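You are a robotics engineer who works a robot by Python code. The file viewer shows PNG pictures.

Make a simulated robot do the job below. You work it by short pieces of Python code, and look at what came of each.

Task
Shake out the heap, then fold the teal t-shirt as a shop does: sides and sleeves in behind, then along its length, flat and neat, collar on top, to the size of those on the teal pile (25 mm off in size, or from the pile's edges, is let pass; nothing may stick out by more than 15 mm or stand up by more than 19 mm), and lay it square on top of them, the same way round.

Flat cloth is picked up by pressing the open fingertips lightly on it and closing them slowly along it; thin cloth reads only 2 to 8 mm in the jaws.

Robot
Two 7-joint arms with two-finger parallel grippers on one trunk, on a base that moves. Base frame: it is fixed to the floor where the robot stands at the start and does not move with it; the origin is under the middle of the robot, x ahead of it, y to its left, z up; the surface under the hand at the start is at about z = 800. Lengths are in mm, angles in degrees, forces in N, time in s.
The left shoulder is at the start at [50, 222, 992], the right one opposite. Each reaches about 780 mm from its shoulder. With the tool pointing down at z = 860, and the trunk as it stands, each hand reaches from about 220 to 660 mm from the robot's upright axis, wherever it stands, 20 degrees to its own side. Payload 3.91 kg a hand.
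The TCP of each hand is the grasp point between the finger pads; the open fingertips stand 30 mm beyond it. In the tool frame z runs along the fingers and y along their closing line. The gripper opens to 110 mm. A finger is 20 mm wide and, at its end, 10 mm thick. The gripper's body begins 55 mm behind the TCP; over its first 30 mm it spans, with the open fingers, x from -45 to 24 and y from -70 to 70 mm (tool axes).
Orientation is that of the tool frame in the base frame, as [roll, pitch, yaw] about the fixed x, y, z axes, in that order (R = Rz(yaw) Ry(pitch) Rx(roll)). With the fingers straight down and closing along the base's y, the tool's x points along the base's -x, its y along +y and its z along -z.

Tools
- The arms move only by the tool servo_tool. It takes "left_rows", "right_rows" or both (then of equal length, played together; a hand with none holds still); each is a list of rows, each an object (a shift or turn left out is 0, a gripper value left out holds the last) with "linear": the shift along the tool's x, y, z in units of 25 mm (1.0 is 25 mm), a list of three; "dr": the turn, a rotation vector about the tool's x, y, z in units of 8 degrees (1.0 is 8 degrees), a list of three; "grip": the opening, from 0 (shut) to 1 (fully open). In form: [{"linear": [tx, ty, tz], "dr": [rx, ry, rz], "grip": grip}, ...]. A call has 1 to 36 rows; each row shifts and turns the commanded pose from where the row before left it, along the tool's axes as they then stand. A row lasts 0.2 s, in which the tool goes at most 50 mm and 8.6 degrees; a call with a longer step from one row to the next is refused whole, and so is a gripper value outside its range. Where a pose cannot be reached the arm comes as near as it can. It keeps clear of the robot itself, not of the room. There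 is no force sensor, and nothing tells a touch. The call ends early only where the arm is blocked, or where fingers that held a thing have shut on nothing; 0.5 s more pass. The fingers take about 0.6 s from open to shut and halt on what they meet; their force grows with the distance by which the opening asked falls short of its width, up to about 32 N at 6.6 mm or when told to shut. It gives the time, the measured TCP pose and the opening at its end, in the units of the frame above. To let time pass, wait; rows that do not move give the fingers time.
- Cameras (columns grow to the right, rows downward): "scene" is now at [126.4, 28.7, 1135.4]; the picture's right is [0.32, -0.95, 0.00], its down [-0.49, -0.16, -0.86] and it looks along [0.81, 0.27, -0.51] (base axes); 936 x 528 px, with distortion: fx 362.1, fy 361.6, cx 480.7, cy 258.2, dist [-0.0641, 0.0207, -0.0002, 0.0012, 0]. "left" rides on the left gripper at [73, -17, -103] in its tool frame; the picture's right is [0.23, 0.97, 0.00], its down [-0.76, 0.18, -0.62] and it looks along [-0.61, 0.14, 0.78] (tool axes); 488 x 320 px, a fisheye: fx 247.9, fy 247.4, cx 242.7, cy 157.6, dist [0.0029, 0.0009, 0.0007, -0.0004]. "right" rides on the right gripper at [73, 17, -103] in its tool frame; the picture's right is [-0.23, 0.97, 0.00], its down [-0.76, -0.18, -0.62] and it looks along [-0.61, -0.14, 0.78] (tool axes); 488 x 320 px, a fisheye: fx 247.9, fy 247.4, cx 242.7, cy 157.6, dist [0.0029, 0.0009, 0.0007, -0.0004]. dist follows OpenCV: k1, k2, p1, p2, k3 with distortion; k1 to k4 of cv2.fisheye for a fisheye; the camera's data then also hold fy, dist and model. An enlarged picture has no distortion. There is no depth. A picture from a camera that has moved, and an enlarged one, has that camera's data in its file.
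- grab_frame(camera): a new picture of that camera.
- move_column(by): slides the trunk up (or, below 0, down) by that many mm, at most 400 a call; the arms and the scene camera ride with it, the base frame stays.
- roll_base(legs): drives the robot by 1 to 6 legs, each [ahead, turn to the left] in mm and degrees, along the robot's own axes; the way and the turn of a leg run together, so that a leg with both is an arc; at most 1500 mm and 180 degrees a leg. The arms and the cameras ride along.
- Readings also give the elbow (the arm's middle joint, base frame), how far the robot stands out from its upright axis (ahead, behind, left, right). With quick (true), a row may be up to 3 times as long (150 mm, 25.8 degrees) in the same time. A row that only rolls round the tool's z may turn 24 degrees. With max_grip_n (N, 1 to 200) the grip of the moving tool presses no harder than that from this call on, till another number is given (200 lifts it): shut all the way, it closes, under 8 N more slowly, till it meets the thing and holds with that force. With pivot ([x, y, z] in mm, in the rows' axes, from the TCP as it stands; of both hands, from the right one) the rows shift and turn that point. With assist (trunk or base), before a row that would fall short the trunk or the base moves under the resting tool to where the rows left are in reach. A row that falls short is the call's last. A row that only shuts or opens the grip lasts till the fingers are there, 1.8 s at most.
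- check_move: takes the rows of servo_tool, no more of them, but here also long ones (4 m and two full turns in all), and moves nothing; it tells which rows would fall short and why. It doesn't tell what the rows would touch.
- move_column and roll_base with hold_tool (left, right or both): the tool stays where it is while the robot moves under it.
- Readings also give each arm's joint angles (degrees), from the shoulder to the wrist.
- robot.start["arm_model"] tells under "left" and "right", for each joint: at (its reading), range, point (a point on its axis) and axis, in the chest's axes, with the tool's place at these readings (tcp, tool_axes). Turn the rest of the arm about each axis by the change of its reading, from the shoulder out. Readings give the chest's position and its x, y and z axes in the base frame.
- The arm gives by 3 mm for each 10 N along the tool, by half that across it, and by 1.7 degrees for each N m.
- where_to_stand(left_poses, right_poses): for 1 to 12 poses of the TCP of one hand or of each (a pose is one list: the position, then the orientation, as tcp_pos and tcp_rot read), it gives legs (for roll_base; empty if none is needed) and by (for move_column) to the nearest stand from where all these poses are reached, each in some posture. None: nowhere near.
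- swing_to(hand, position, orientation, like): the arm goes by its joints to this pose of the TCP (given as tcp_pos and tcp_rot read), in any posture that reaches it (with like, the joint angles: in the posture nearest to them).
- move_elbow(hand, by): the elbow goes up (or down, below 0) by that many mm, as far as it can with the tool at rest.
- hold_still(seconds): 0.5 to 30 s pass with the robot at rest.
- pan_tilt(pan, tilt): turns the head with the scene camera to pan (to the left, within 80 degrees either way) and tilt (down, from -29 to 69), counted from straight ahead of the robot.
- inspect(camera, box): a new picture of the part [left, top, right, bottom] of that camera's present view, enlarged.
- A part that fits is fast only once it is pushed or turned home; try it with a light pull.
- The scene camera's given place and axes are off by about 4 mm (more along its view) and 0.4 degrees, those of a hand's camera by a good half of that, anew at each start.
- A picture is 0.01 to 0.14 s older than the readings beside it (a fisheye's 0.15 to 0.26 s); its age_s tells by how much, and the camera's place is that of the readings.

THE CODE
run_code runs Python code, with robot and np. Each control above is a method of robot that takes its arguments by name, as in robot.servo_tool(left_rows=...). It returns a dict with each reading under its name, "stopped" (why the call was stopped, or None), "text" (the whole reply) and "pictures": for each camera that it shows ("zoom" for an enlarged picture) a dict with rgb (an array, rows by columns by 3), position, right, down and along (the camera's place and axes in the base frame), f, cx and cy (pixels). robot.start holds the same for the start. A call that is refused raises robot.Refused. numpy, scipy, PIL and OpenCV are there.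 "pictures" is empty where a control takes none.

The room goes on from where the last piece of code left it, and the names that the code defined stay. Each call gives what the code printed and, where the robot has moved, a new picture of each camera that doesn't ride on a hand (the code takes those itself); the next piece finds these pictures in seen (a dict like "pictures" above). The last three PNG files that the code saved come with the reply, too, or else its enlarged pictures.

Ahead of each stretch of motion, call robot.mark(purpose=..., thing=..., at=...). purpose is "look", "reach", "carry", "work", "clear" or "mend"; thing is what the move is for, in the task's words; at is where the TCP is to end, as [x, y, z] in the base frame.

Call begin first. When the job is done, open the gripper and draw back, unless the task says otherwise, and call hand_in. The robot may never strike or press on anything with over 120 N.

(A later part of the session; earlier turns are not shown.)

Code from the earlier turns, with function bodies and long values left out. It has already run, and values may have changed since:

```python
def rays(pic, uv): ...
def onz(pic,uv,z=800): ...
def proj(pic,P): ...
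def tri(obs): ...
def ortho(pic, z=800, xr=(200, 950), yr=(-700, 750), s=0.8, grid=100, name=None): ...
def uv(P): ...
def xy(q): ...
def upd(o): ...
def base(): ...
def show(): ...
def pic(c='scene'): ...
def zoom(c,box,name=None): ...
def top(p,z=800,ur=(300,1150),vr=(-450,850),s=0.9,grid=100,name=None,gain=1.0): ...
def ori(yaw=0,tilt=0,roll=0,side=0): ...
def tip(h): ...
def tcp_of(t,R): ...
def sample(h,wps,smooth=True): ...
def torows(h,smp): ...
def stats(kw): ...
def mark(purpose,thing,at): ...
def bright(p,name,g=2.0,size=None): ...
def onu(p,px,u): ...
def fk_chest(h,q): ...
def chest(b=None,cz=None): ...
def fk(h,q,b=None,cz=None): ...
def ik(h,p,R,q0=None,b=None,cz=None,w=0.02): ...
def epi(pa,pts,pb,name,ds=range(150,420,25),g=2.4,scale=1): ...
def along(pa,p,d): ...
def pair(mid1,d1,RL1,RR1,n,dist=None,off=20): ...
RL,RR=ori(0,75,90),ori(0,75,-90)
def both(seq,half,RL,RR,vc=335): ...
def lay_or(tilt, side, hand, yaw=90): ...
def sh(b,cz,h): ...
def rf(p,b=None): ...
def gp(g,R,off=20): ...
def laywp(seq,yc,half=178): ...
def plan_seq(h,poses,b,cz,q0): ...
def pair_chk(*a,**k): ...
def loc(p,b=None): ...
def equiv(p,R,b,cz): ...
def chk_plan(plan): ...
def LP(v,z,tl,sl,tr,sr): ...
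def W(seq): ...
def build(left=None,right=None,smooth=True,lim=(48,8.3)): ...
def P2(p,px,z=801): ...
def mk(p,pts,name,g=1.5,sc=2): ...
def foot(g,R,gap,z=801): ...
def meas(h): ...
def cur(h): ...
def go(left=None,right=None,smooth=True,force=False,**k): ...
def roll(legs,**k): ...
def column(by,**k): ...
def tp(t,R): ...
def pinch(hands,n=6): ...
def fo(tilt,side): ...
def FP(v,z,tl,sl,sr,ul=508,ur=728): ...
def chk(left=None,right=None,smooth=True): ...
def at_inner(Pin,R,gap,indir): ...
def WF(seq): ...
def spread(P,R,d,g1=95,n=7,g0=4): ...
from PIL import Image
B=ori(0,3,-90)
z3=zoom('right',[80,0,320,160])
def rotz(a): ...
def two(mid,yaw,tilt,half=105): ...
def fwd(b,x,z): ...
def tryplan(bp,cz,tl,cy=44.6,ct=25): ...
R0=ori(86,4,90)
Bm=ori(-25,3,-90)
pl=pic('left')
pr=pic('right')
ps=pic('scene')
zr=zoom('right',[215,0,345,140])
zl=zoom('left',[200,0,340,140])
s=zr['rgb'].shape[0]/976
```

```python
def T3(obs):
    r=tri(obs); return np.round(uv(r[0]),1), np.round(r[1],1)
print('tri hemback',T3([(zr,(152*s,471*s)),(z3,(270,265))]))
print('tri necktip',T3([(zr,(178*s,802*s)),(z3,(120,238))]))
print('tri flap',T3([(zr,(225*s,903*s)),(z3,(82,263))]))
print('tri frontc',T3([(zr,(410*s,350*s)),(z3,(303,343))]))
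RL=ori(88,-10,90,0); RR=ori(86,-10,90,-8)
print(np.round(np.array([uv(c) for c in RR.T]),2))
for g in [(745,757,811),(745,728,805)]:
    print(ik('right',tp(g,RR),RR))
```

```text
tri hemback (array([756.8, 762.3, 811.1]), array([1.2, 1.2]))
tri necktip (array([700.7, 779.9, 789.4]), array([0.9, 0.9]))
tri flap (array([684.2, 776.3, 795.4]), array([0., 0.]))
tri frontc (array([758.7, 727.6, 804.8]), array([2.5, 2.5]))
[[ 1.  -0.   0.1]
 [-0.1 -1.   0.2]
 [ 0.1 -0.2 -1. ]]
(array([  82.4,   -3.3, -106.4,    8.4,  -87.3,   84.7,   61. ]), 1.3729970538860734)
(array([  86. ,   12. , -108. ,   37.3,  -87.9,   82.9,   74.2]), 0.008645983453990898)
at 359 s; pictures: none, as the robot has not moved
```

```python
RL=ori(88,-8,90,0); RR=ori(86,-8,90,-12)
mark('reach','teal t-shirt: both shoulder corners',tp([745,728,812],RR))
go(left=[(3,tp([516,769,828],RL),RL,48/110),(2,tp([516,769,805.3],RL),RL,None),(4,None,None,None)],
   right=[(3,tp([745,751,838],RR),RR,44/110),(2,tp([745,751,811.5],RR),RR,None),(4,tp([745,727,811.5],RR),RR,None)],smooth=False)
zr=zoom('right',[170,20,350,170]); bright(zr,'a.png',2.0,(976,976))
zl=zoom('left',[150,30,340,180]); bright(zl,'b.png',1.6,(976,976))
z1=zoom('scene',[400,120,620,280]); bright(z1,'c.png',1.8)
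```

```text
left meas-cmd [-0.4 -0.1  0.7]
right meas-cmd [-0.1 -0.   0.3]
left uvz [515.7 773.  835.7] rot [172.3, 0.3, -16.3] gap 48.1 q [85.6, 6.3, -101.5, 70.3, -82.4, 75.4, 15.7] elb [ 246.7  874.7 1087. ]
right uvz [739.  731.5 840.9] rot [171.8, -12.1, -16.1] gap 43.9 q [88.5, 16.9, -109.5, 49.2, -91.4, 79.9, 81.5] elb [ 612.2  495.8 1100. ]
base [166.8 461.2  44.6] chest z 1114.2 t 361.5 out [650.0, 290.0, 300.0, 360.0] head [-14.9, 52.1]
at 362 s; pictures: scene, a.png, b.png, c.png
```

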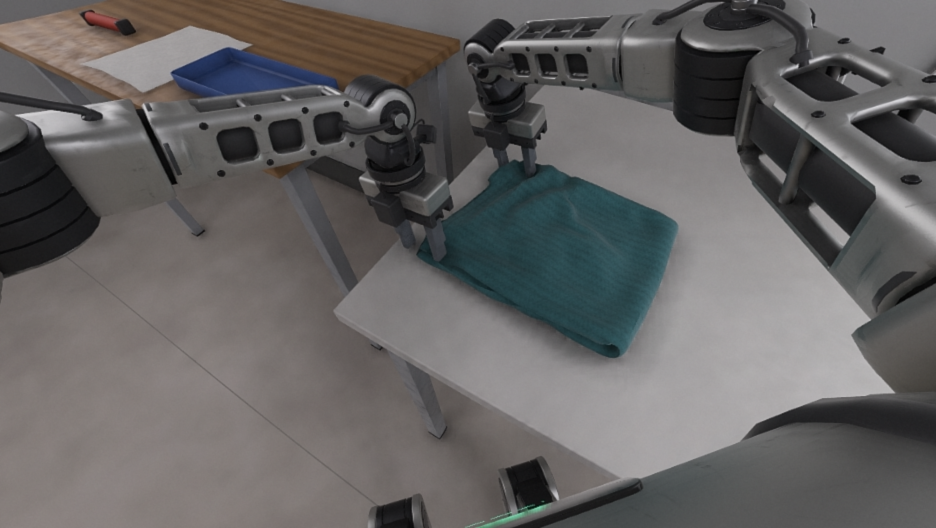

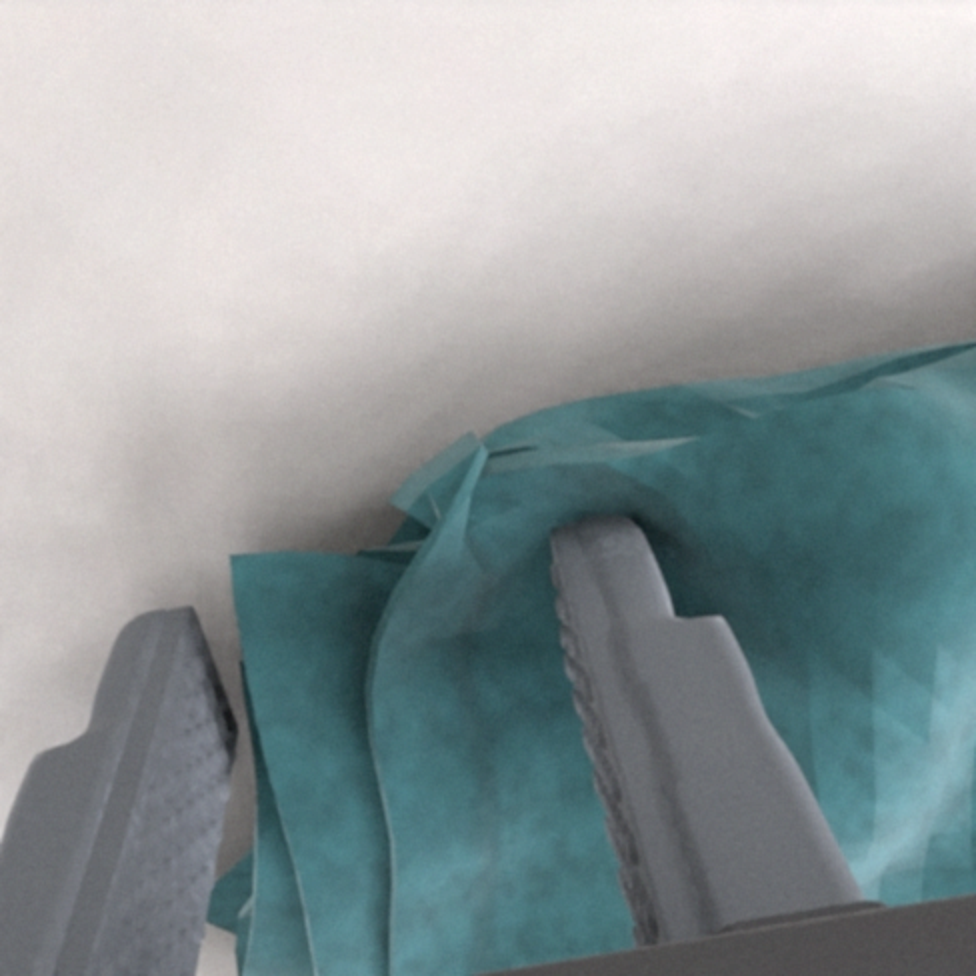

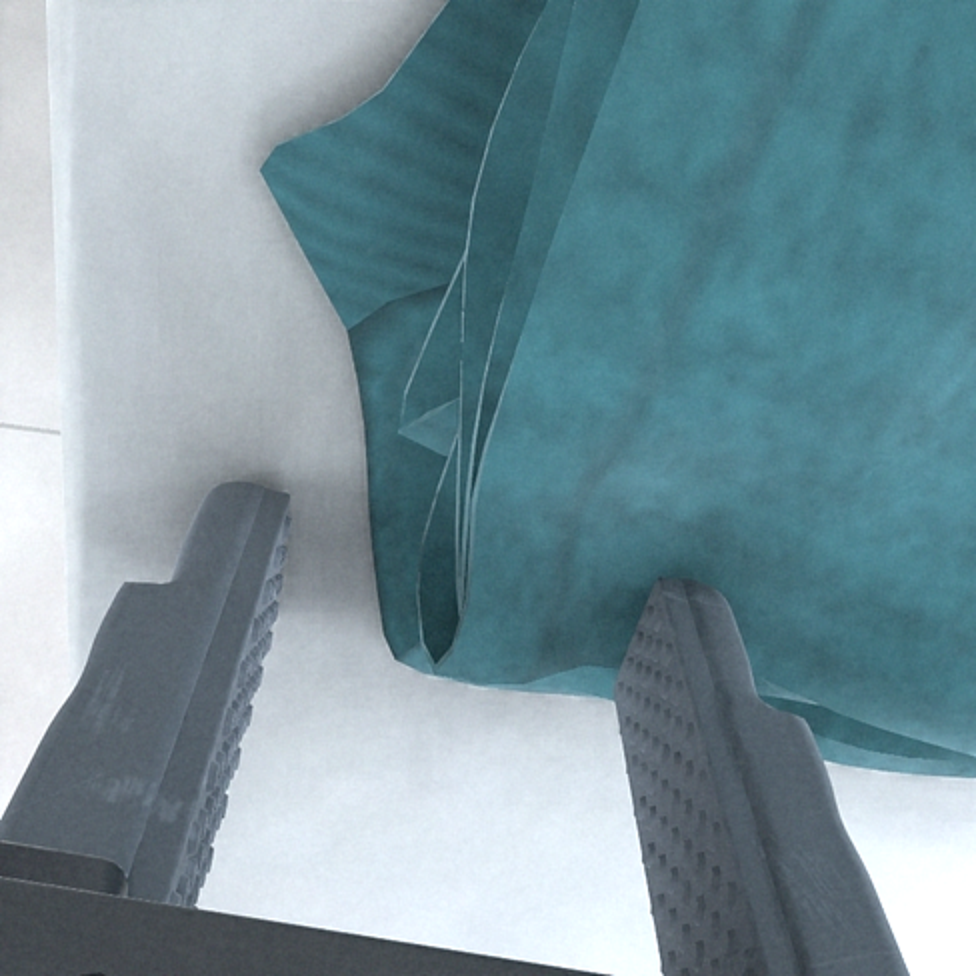

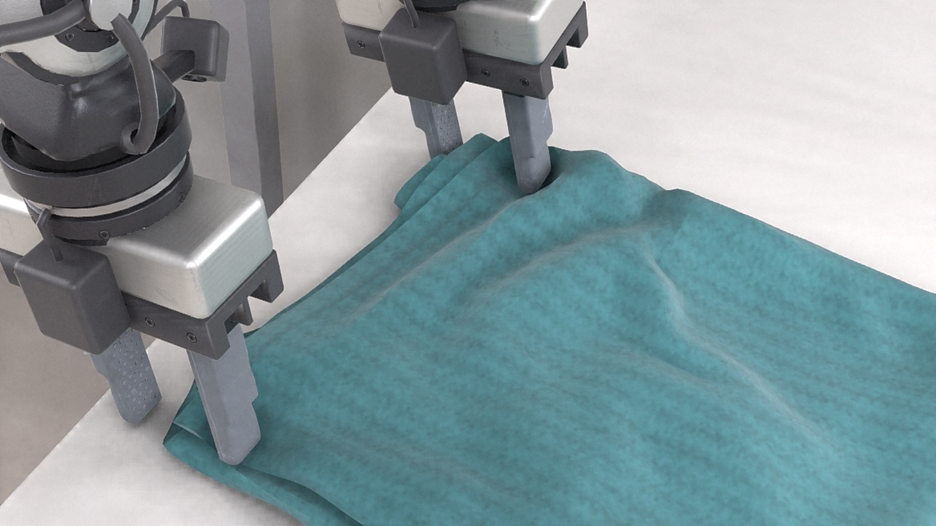

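```python
RR2=ori(85,-7,90,-8)
mark('reach','teal t-shirt: far shoulder corner, deeper grip',tp([731,743,807],RR2))
go(right=[(1,tp([745,728,808.5],RR),RR,None),(4,tp([744,752,808.5],RR),RR,None),(2,tp([741,750,838],RR),RR,50/110),(2,tp([731,744,836],RR2),RR2,62/110),(3,tp([731,744,807],RR2),RR2,None)],smooth=False)
zr=zoom('right',[140,20,350,180]); bright(zr,'a.png',2.0,(976,976))
z1=zoom('scene',[400,120,620,280]); bright(z1,'b.png',1.8)
pr=pic('right'); top(pr,z=810,ur=(620,800),vr=(640,820),s=4.5,grid=20,name='c.png',gain=1.9)
```

```text
right meas-cmd [0.3 0.  0.2]
left uvz [515.6 772.9 835.8] rot [172.3, 0.3, -16.3] gap 48.1 q [85.6, 6.3, -101.5, 70.3, -82.4, 75.4, 15.7] elb [ 246.7  874.7 1087. ]
right uvz [727.4 748.  836.7] rot [172.8, -7.9, -18.2] gap 62.1 q [86.4, 12.9, -106.8, 41.5, -88.4, 81.2, 78.9] elb [ 599.9  512.3 1090. ]
base [166.8 461.2  44.6] chest z 1114.3 t 364.3 out [660.0, 290.0, 300.0, 340.0] head [-14.9, 52.1]
at 364 s; pictures: scene, a.png, b.png, c.png
```

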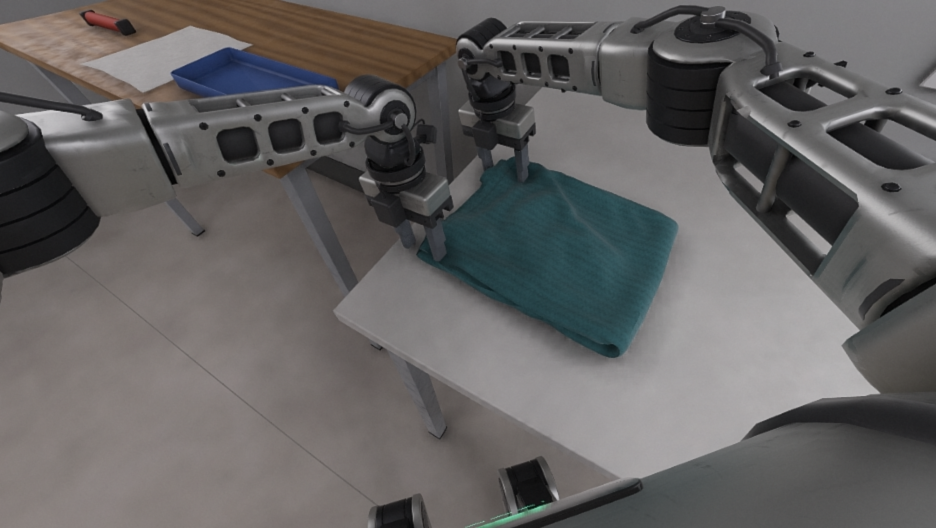

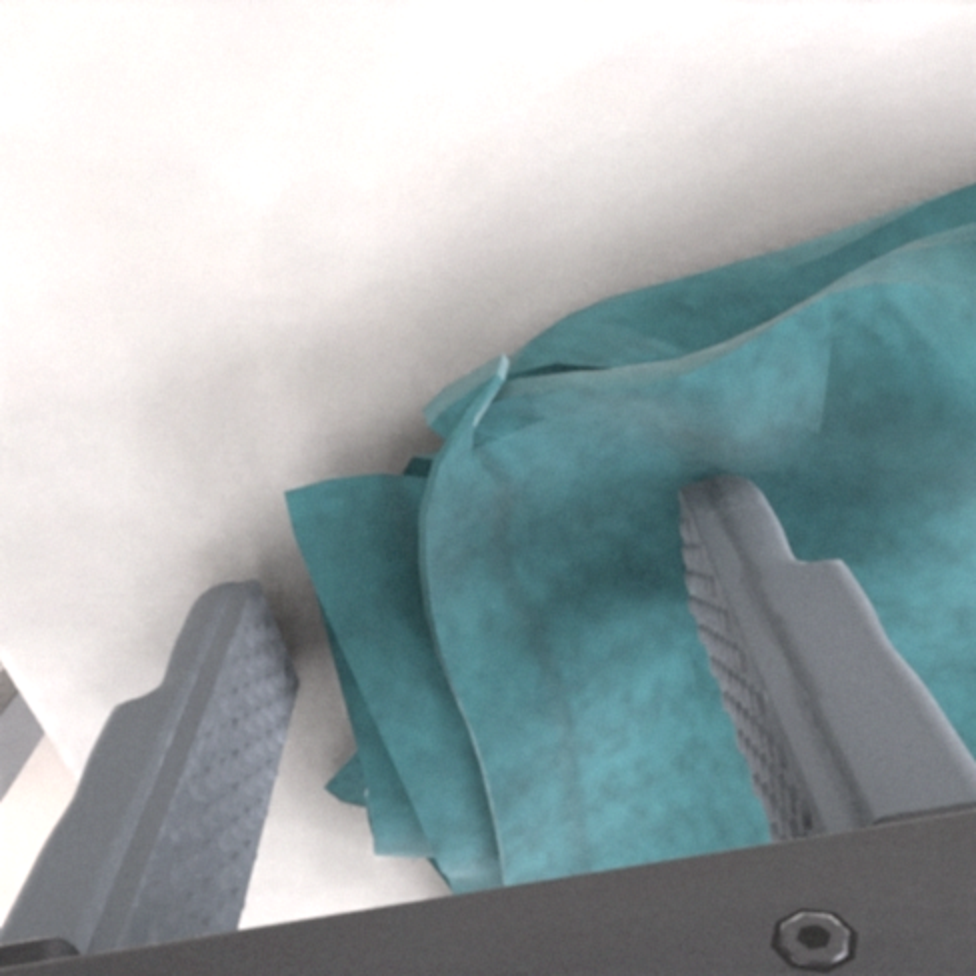

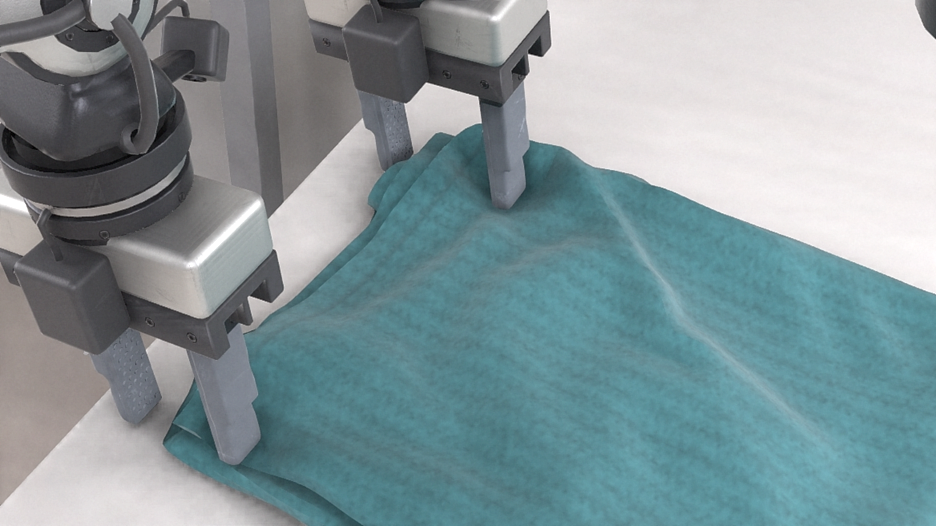

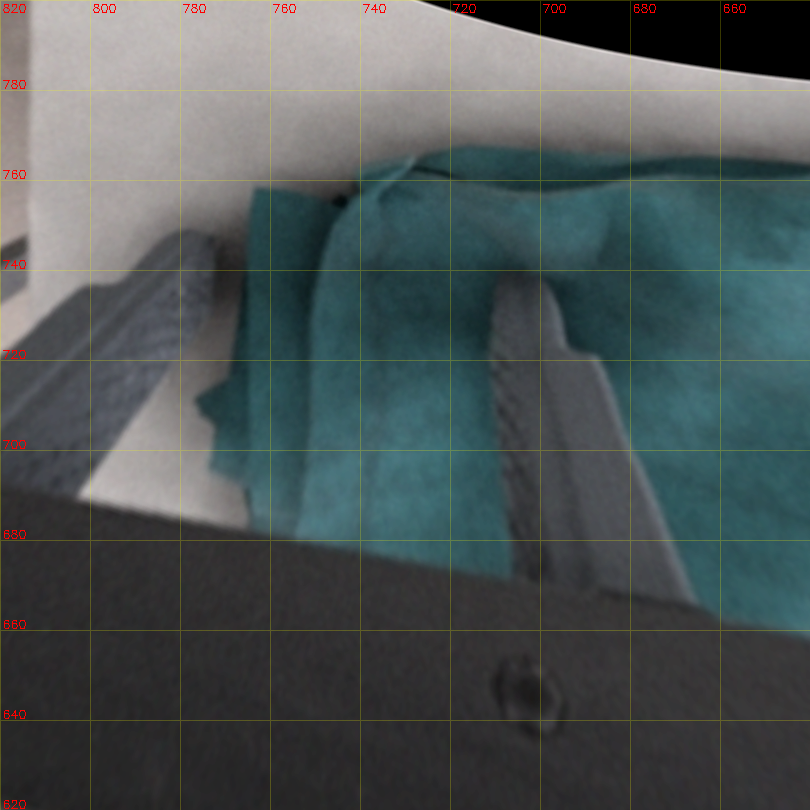

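```python
ind=np.array([0,-1.,0])
PL=np.array([515.2,745.2,808.6]); PR=np.array([728.3,713.3,810.8])
print(at_inner(PL,RL,48,ind),cur('left')[0],at_inner(PR,RR2,62,ind),cur('right')[0])
mark('reach','teal t-shirt: pinch both shoulder corners',at_inner(PR,RR2,4,ind))
dz=np.array([0,0,1.])
go(left=[(4,at_inner(PL-2*dz,RL,26,ind),RL,(48/110,26/110)),(4,at_inner(PL-1.5*dz,RL,4,ind),RL,(26/110,0)),(2,None,None,0)],
   right=[(4,at_inner(PR-3*dz,RR2,32,ind),RR2,(62/110,32/110)),(4,at_inner(PR-2.5*dz,RR2,4,ind),RR2,(32/110,0)),(2,None,None,0)],smooth=False)
zr=zoom('right',[160,20,340,170]); bright(zr,'a.png',2.0,(976,976))
zl=zoom('left',[150,20,340,180]); bright(zl,'b.png',1.6,(976,976))
z1=zoom('scene',[400,120,620,280]); bright(z1,'c.png',1.8)
```

```text
[516.2 773.1 835. ] [515.6 772.9 835.8] [727.1 747.9 836.5] [727.4 748.  836.7]
left meas-cmd [-0.2  1.3  1. ]
right meas-cmd [-0.2  1.   1.3]
left uvz [515.2 752.7 837.5] rot [171.8, -0.3, -15.8] gap 6.0 q [85.7, 5.6, -101.3, 73.0, -82.9, 74.4, 19.5] elb [ 249.4  872.2 1088. ]
right uvz [724.5 720.3 838.8] rot [173.4, -7.9, -18.2] gap 8.2 q [88.4, 21.2, -107.5, 55.4, -89.6, 80.0, 84.4] elb [ 623.1  476.9 1100. ]
base [166.7 461.3  44.6] chest z 1114.2 t 366.4 out [640.0, 290.0, 300.0, 380.0] head [-14.9, 52.1]
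at 366 s; pictures: scene, a.png, b.png, c.png
```

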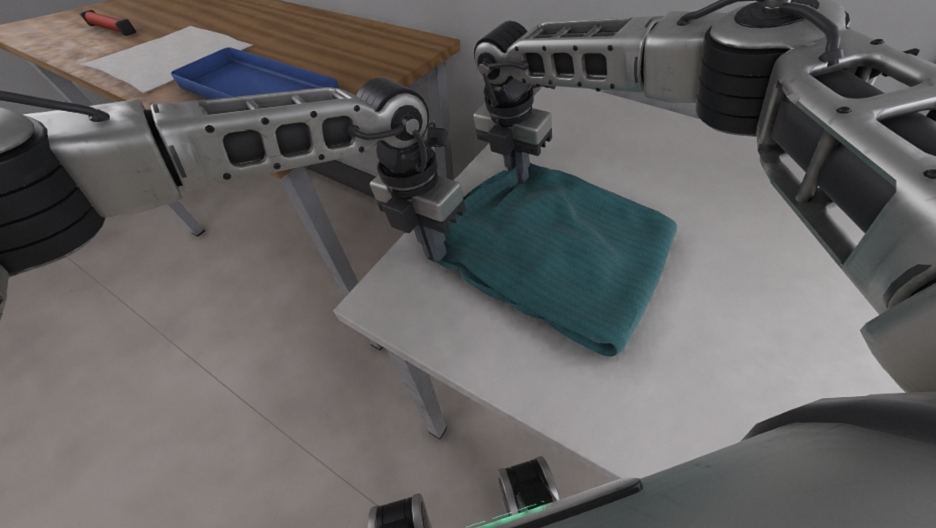

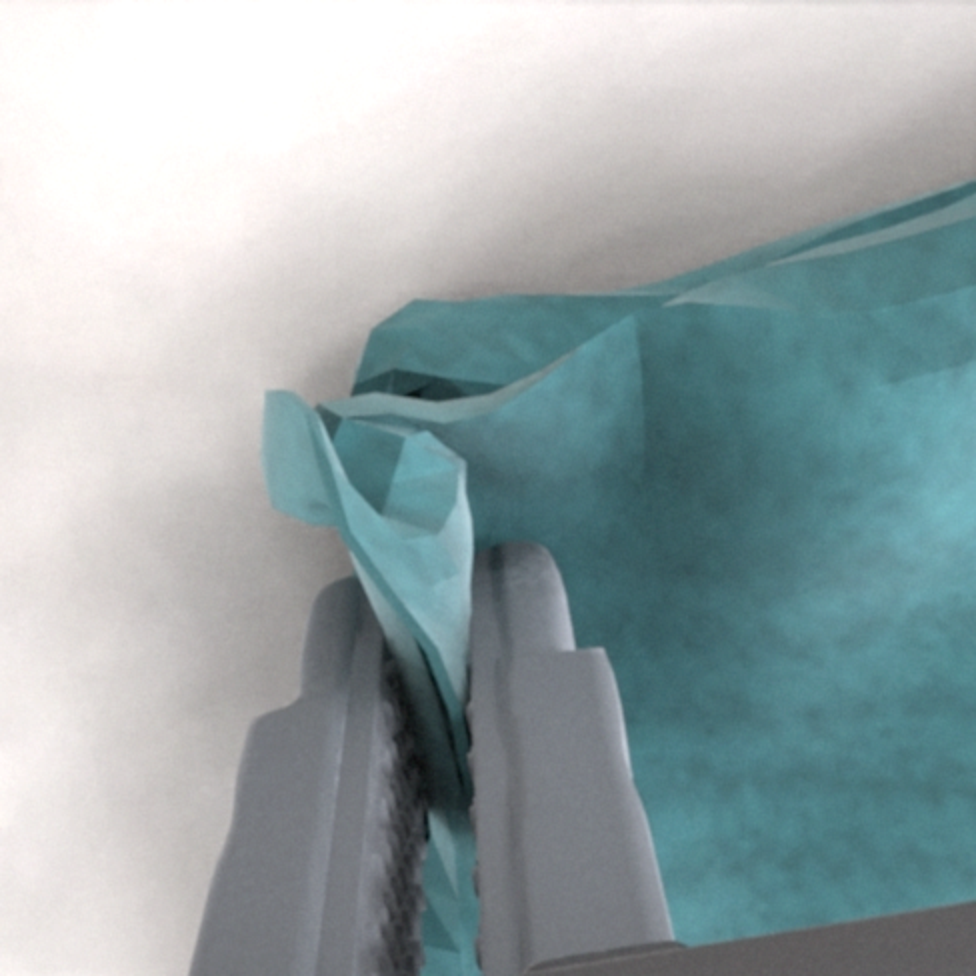

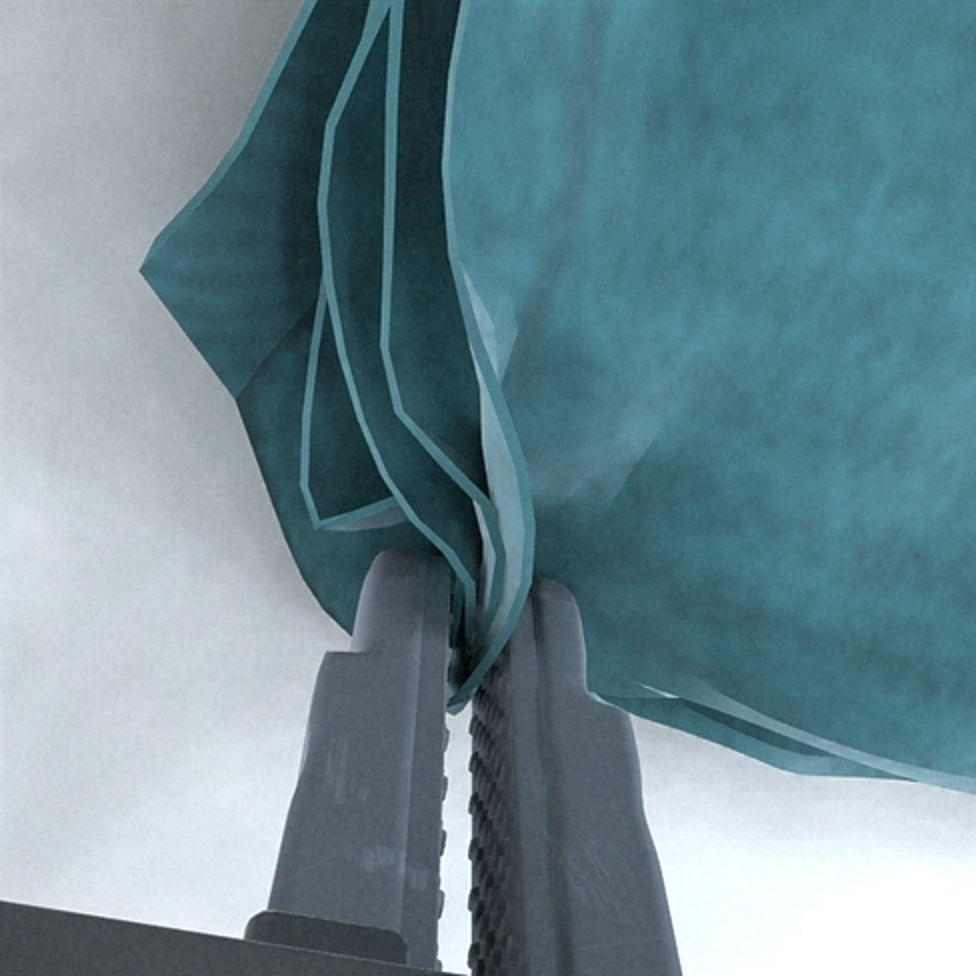

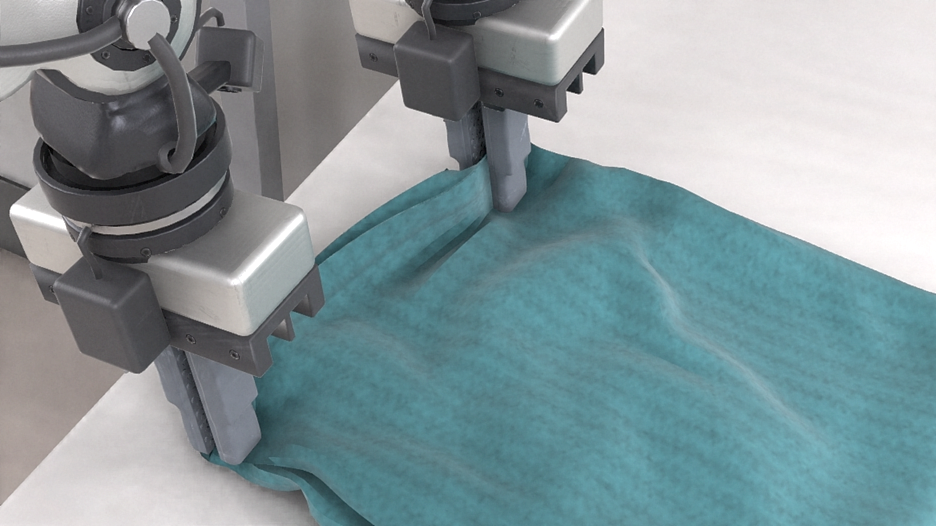

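```python
mark('carry','teal t-shirt: lift by the shoulders',tp([728,712,850],RR2))
go(left=[(4,tp([515,742,850],RL),RL,None)],right=[(4,tp([728,712,850],RR2),RR2,None)])
zr=zoom('right',[130,0,350,170]); bright(zr,'a.png',2.0,(976,976))
zl=zoom('left',[130,0,350,180]); bright(zl,'b.png',1.6,(976,976))
z1=zoom('scene',[390,120,620,300]); bright(z1,'c.png',1.8)
```

```text
left meas-cmd [-0.3  0.1 -0.4]
right meas-cmd [ 0.6 -0.4 -0.9]
left uvz [514.9 746.2 879.3] rot [171.8, -0.2, -15.8] gap 4.1 q [89.7, 6.2, -98.8, 75.8, -80.5, 78.1, 21.6] elb [ 247.7  874.9 1110. ]
right uvz [724.7 715.6 878.6] rot [173.3, -7.8, -18.2] gap 7.8 q [92.6, 23.5, -106.4, 59.4, -88.5, 84.1, 85.2] elb [ 628.   465.8 1121. ]
base [166.8 461.2  44.6] chest z 1114.2 t 367.7 out [630.0, 290.0, 300.0, 390.0] head [-14.9, 52.1]
at 368 s; pictures: scene, a.png, b.png, c.png
```

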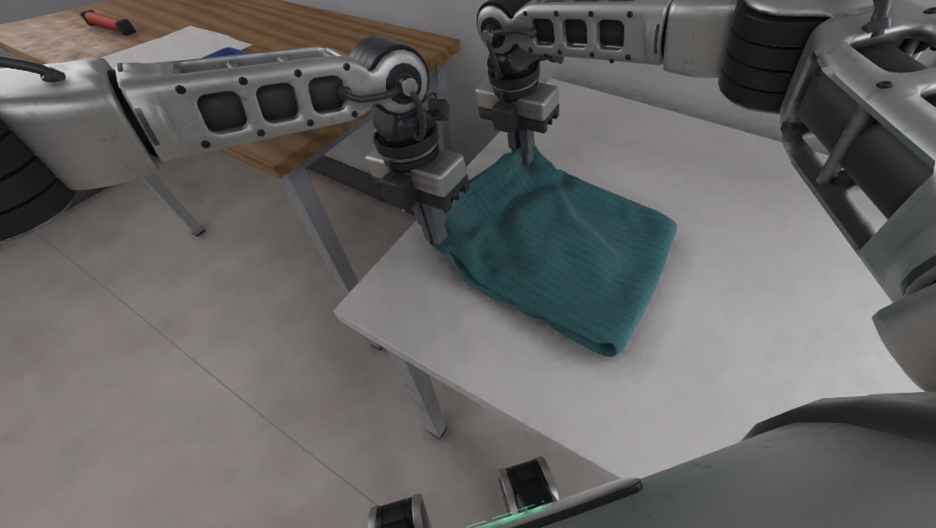

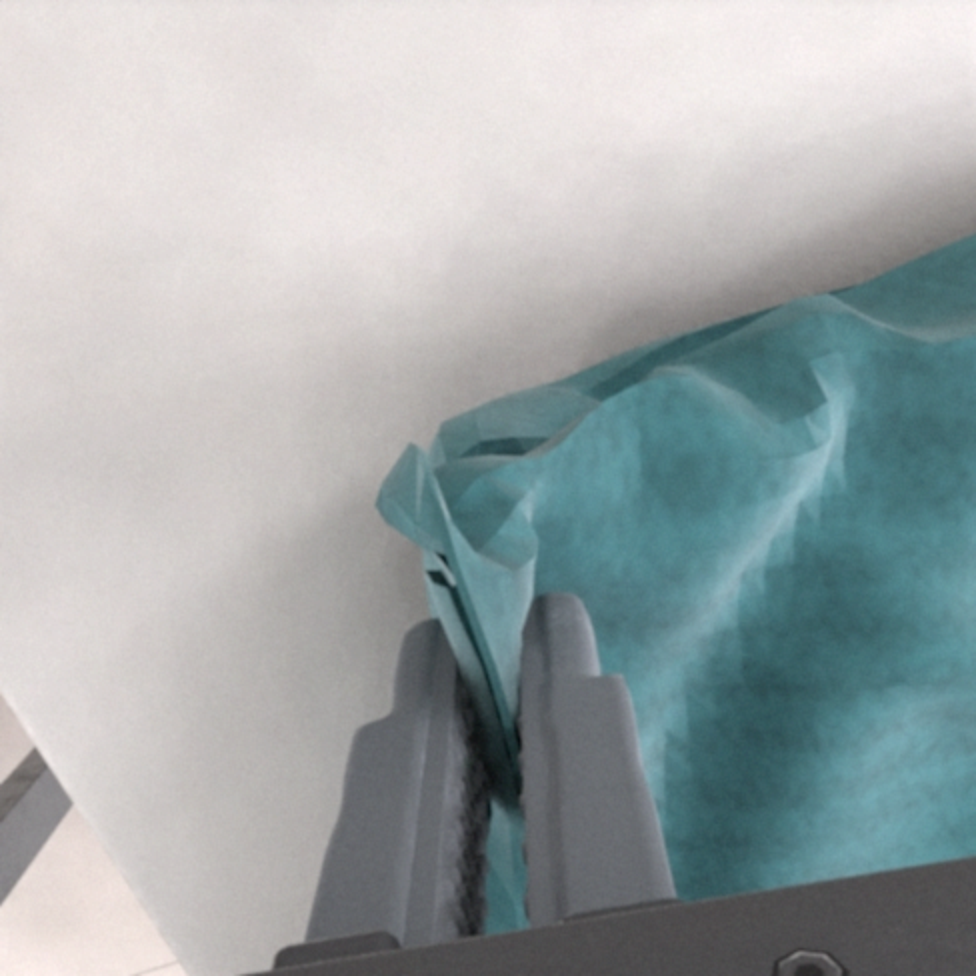

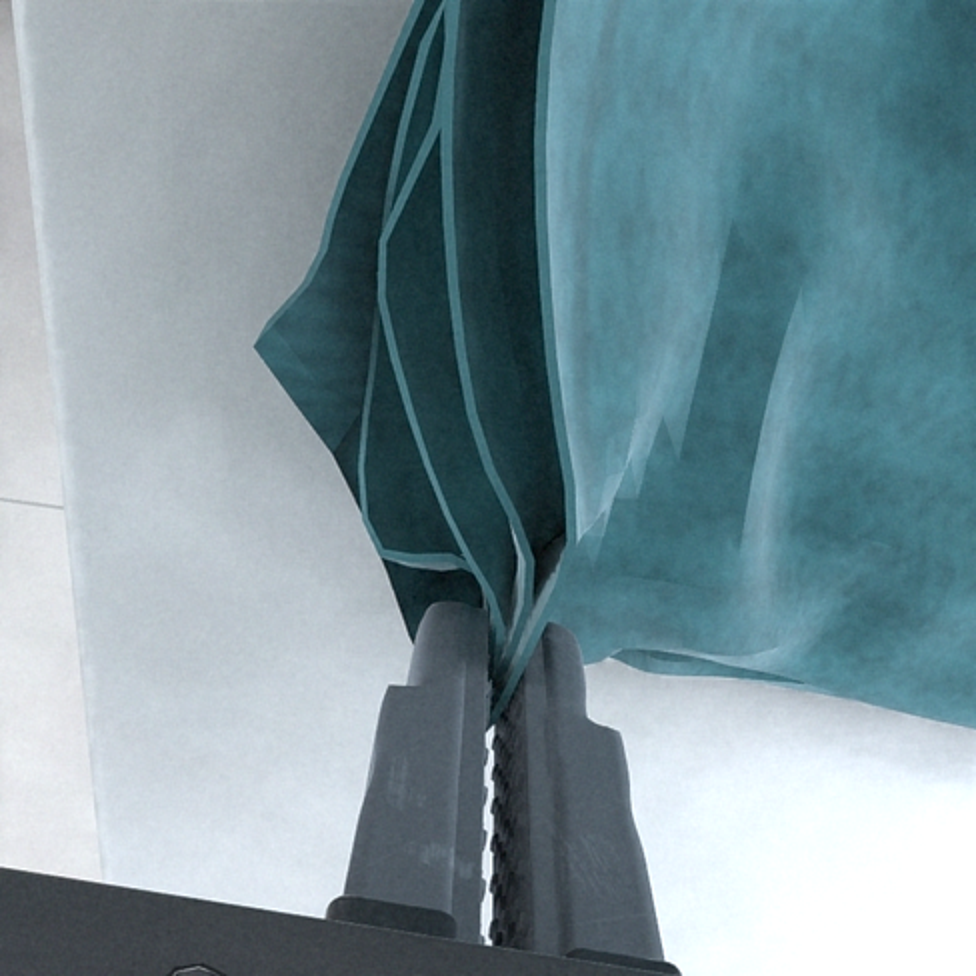

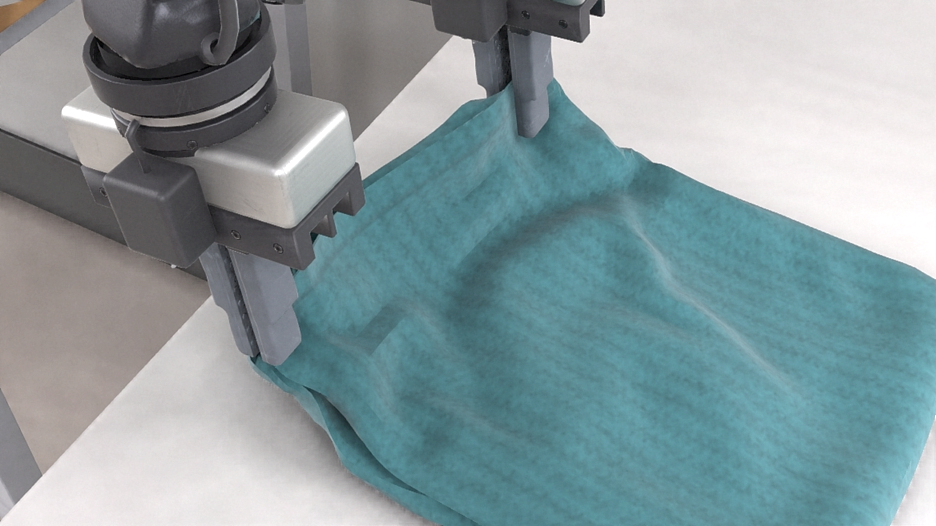

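```python
RL1=ori(87,0,90,0); RR1=ori(85,0,90,0)
mark('carry','teal t-shirt: lift by the shoulders',tp([724,655,985],RR1))
go(left=[(8,tp([510,675,1003],RL1),RL1,None)],right=[(8,tp([724,655,985],RR1),RR1,None)])
zr=zoom('right',[110,0,370,190]); bright(zr,'a.png',2.0,(976,976))
zl=zoom('left',[110,0,370,190]); bright(zl,'b.png',1.6,(976,976))
z1=zoom('scene',[380,20,720,380]); bright(z1,'c.png',1.8)
```

```text
left meas-cmd [ 0.1 -0.2 -0.3]
right meas-cmd [0.6 0.9 0. ]
left uvz [ 510.1  674.8 1032.7] rot [-180.0, 0.2, -17.2] gap 4.1 q [107.4, -2.6, -89.8, 78.6, -72.8, 93.0, 33.8] elb [ 269.7  832.  1203. ]
right uvz [ 724.6  655.9 1015. ] rot [179.7, 0.0, -18.6] gap 7.8 q [105.5, 39.8, -98.1, 73.6, -79.2, 95.4, 82.8] elb [ 646.4  379.6 1176. ]
base [166.8 461.2  44.6] chest z 1114.2 t 370.1 out [590.0, 290.0, 290.0, 460.0] head [-14.9, 52.1]
at 370 s; pictures: scene, a.png, b.png, c.png
```

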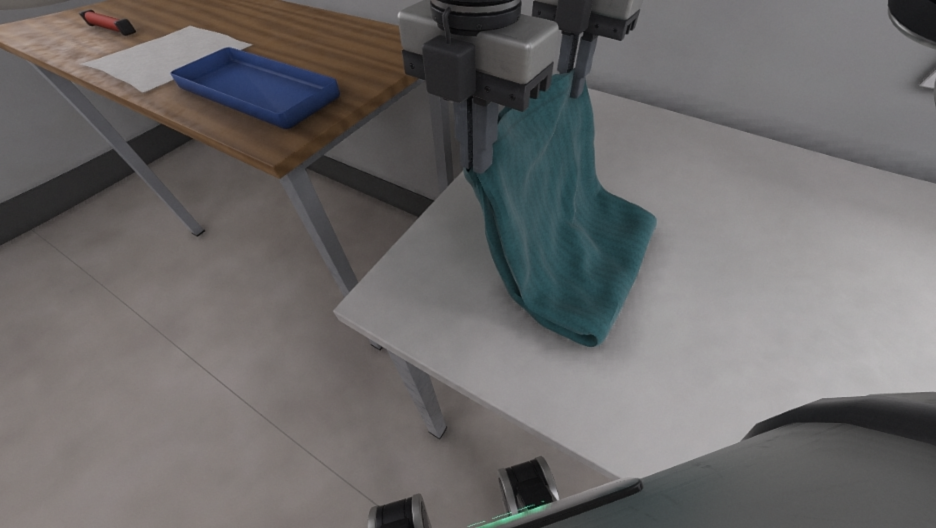

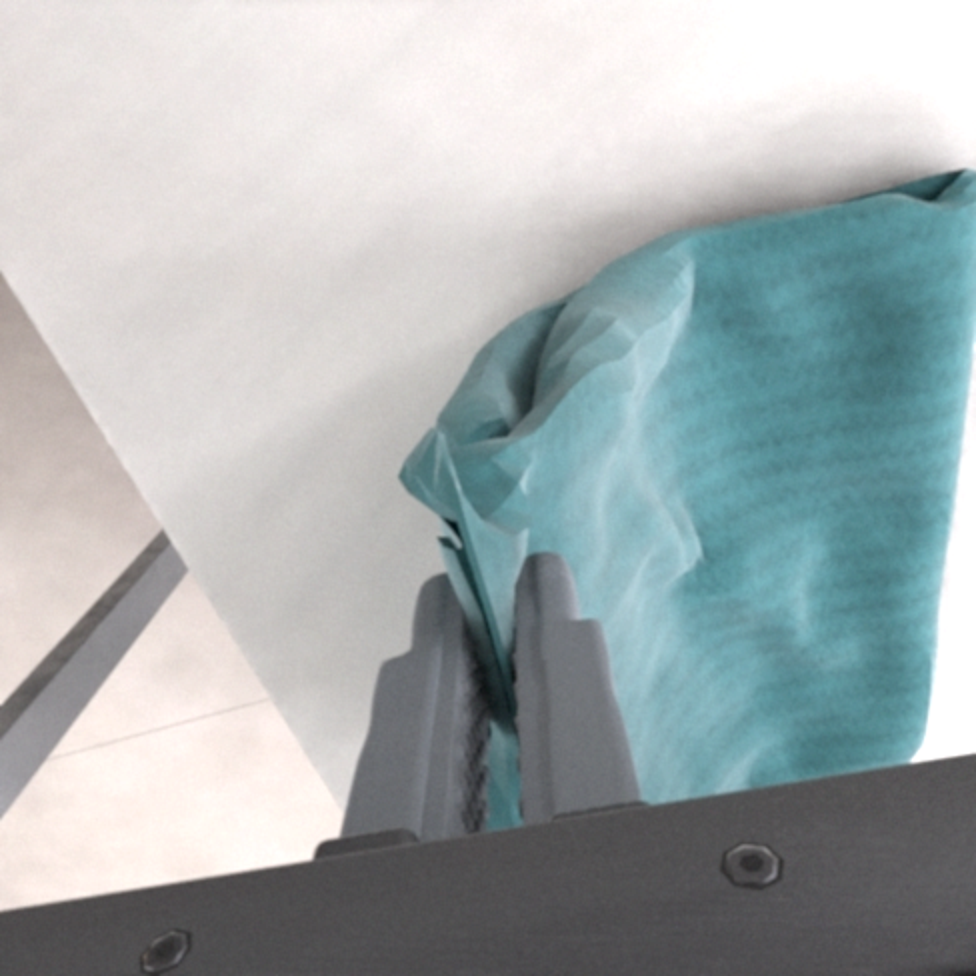

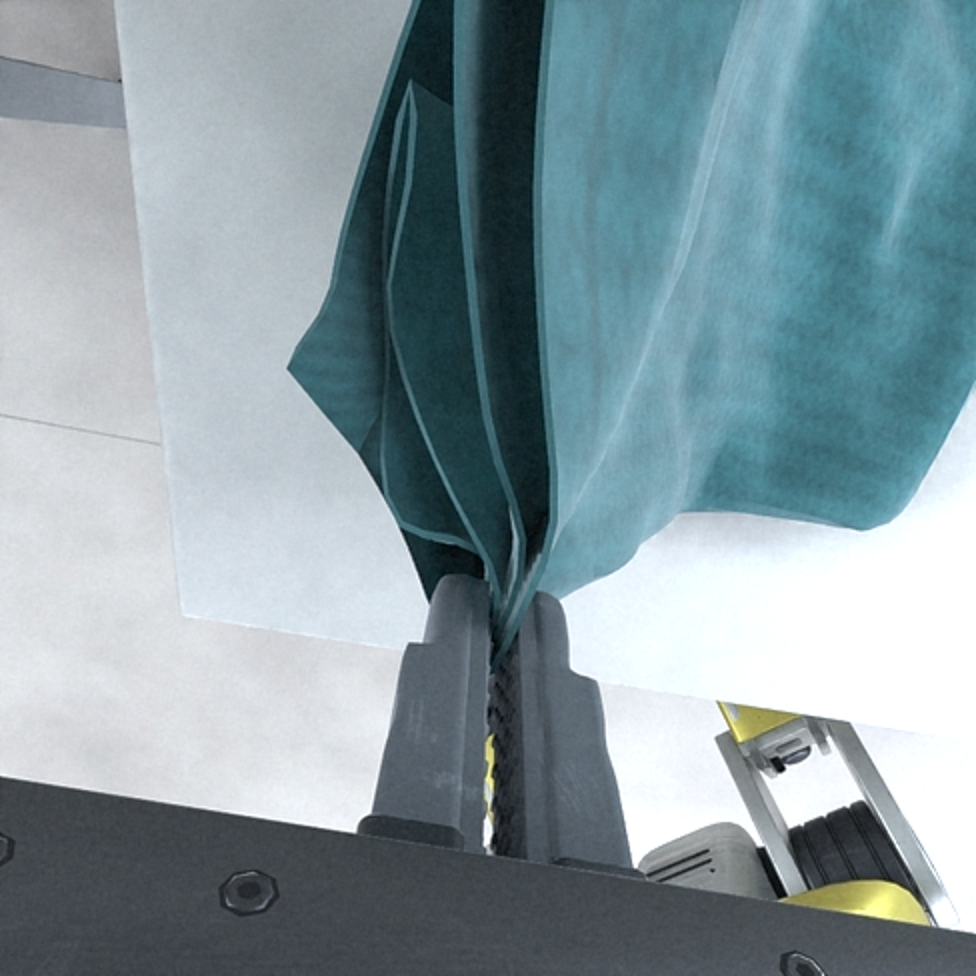

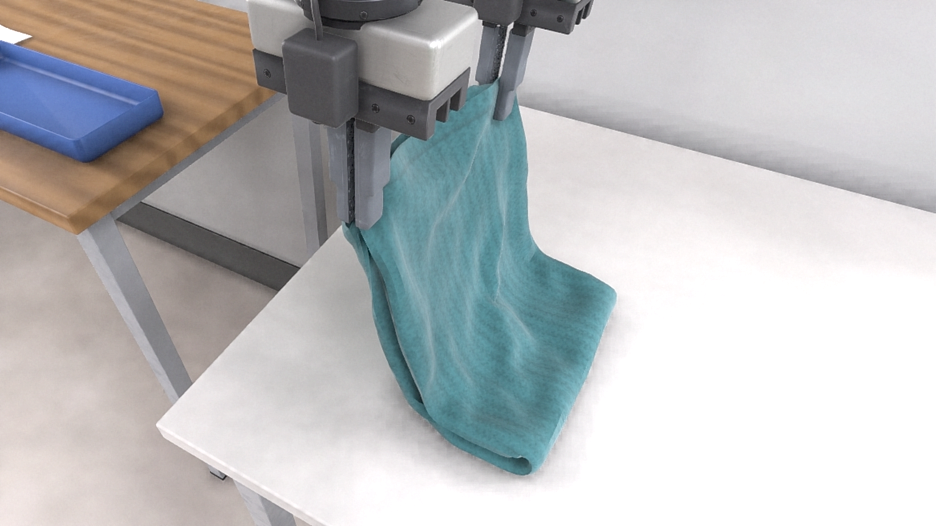

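```python
b0=tuple(base()); print(b0)
yaw=b0[2]+8
def dvec(yaw,dz,L=216):
    h=np.sqrt(L*L-dz*dz); return np.array([-np.sin(np.radians(yaw))*h,np.cos(np.radians(yaw))*h,dz])
mid=np.array(fwd(b0,480,1172))
RLc=ori(yaw+1,18,90,0); RRc=ori(yaw-1,18,90,0)
mark('carry','teal t-shirt: to the teal pile',mid)
column(122)
wl,wr=pair(mid,dvec(yaw,24),RLc,RRc,12,off=30)
go(left=wl,right=wr,smooth=False)
upd(robot.pan_tilt(pan=0,tilt=40))
ps=pic('scene'); bright(ps,'a.png',1.6)
pl=pic('left'); pr=pic('right')
bright(pl,'b.png',1.6,(976,640)); bright(pr,'c.png',1.8,(976,640))
```

```text
(np.float64(166.76825567567272), np.float64(461.2458659965349), np.float64(44.6))
left uvz [ 510.5  675.2 1153.3] rot [-179.9, 0.2, -17.1] gap 4.1 q [108.1, -2.6, -90.8, 78.5, -71.9, 92.2, 33.5] elb [ 269.   830.8 1327. ]
right uvz [ 724.1  655.6 1136.1] rot [179.6, 0.0, -18.6] gap 7.8 q [106.0, 39.7, -99.0, 73.8, -78.7, 95.0, 82.9] elb [ 646.4  379.6 1299. ]
base [166.8 461.2  44.6] chest z 1235.4 t 372.4 out [590.0, 290.0, 290.0, 460.0] head [-14.9, 52.1]
left meas-cmd [0.1 0.4 0.6]
right meas-cmd [0.4 0.2 0.9]
left uvz [ 417.9  856.4 1213.1] rot [-162.1, 0.0, -50.4] gap 3.7 q [113.8, 30.8, -89.2, 101.1, -85.1, 95.4, -11.1] elb [ 123.1  924.2 1344. ]
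right uvz [ 588.4  726.  1189.4] rot [-161.9, 0.2, -52.4] gap 7.7 q [114.3, 33.4, -96.2, 98.4, -84.1, 84.5, 148.0] elb [ 629.4  402.2 1341. ]
base [166.8 461.2  44.6] chest z 1236.2 t 375.5 out [520.0, 290.0, 410.0, 430.0] head [-14.9, 52.1]
at 377 s; pictures: scene, a.png, b.png, c.png
```

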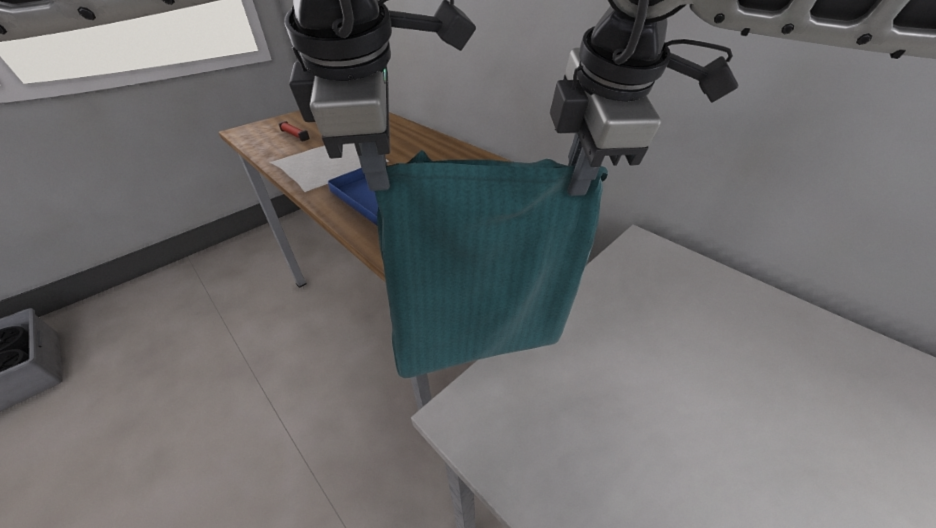

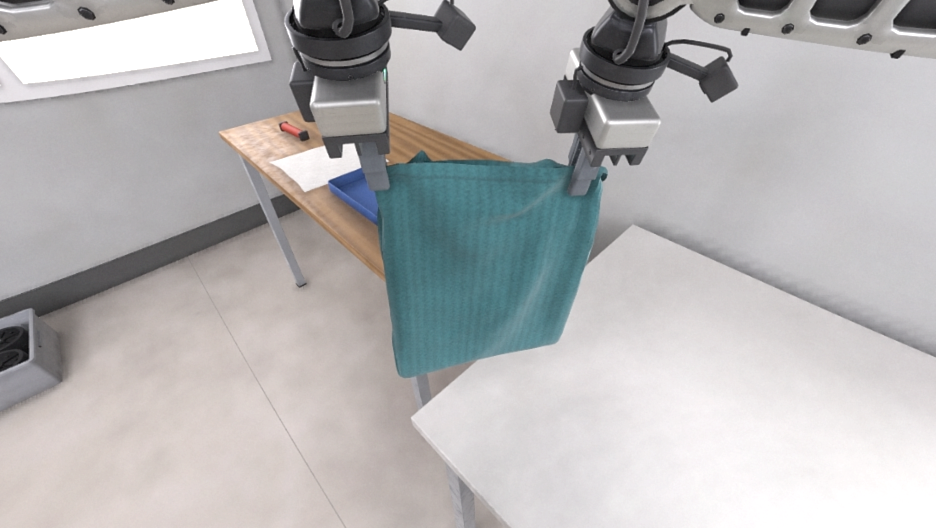

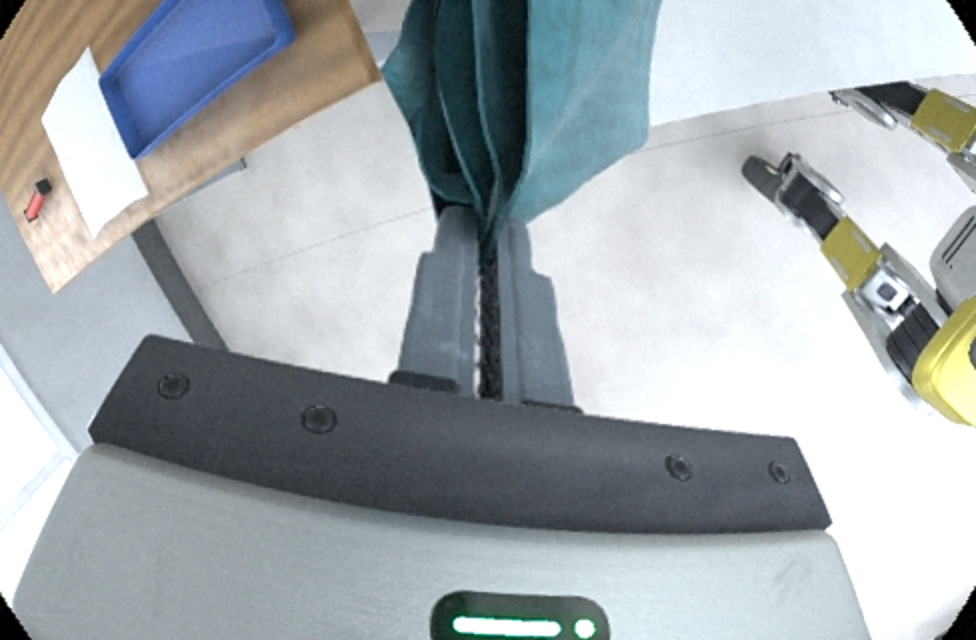

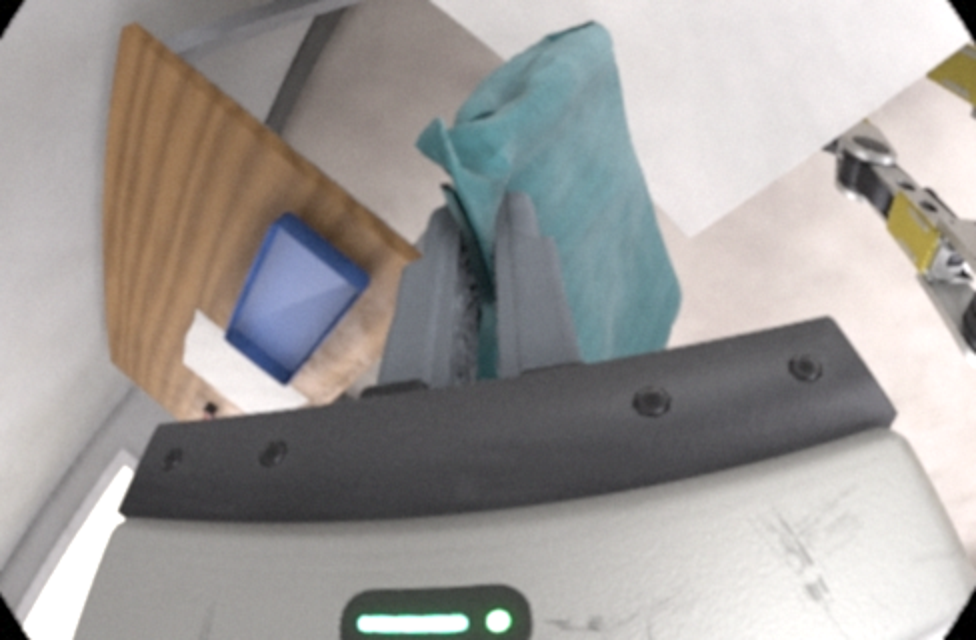

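```python
def tips(h):
    p,R=meas(h); return np.array(p)+30*uv(R[:,2])
def hangview(p,name,off=0,s=2.0):
    tl,tr=tips('left'),tips('right'); m=(tl+tr)/2
    d=tr-tl; d[2]=0; d/=np.linalg.norm(d); n=np.array([-d[1],d[0],0])
    xs=np.arange(-200,200,1/s); zs=np.arange(60,-360,-1/s)
    X,Z=np.meshgrid(xs,zs)
    Pw=m[None,None]+X[...,None]*d+Z[...,None]*np.array([0,0,1.])+off*n
    px=proj(p,xy(Pw.reshape(-1,3))).reshape(len(zs),len(xs),2).astype(np.float32)
    import cv2
    im=cv2.remap(p['rgb'],px[...,0],px[...,1],cv2.INTER_LINEAR)
    im=np.clip(im*1.7,0,255).astype(np.uint8).copy()
    for x in range(-200,200,50):
        cv2.line(im,(int((x+200)*s),0),(int((x+200)*s),im.shape[0]),(255,255,0),1); cv2.putText(im,str(x),(int((x+200)*s)+2,12),0,0.45,(255,0,0),1)
    for z in range(50,-360,-50):
        cv2.line(im,(0,int((60-z)*s)),(im.shape[1],int((60-z)*s)),(255,255,0),1); cv2.putText(im,str(z),(2,int((60-z)*s)-2),0,0.45,(255,0,0),1)
    Image.fromarray(im).save(name); print('tips',tl.round(1),tr.round(1),'n',n.round(2))
ps=pic('scene')
hangview(ps,'a.png',off=0)
pl=pic('left'); pr=pic('right')
zl=zoom('left',[170,0,360,140]); bright(zl,'b.png',1.6,(976,976))
zr=zoom('right',[180,0,360,180]); bright(zr,'c.png',1.8,(976,976))
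# bottom corners
print('BL',T3([(ps,(403,377)),(pl,(324,73))]))
print('BR',T3([(ps,(557,343)),(pr,(300,11))]))
```

```text
tips [ 423.3  863.6 1184.4] [ 594.3  733.2 1160.8] n [0.6 0.8 0. ]
BL (array([375.8, 826.4, 911.3]), array([1.3, 1.3]))
BR (array([606.2, 715.2, 871.3]), array([4.1, 4.1]))
at 377 s; pictures: a.png, b.png, c.png
```

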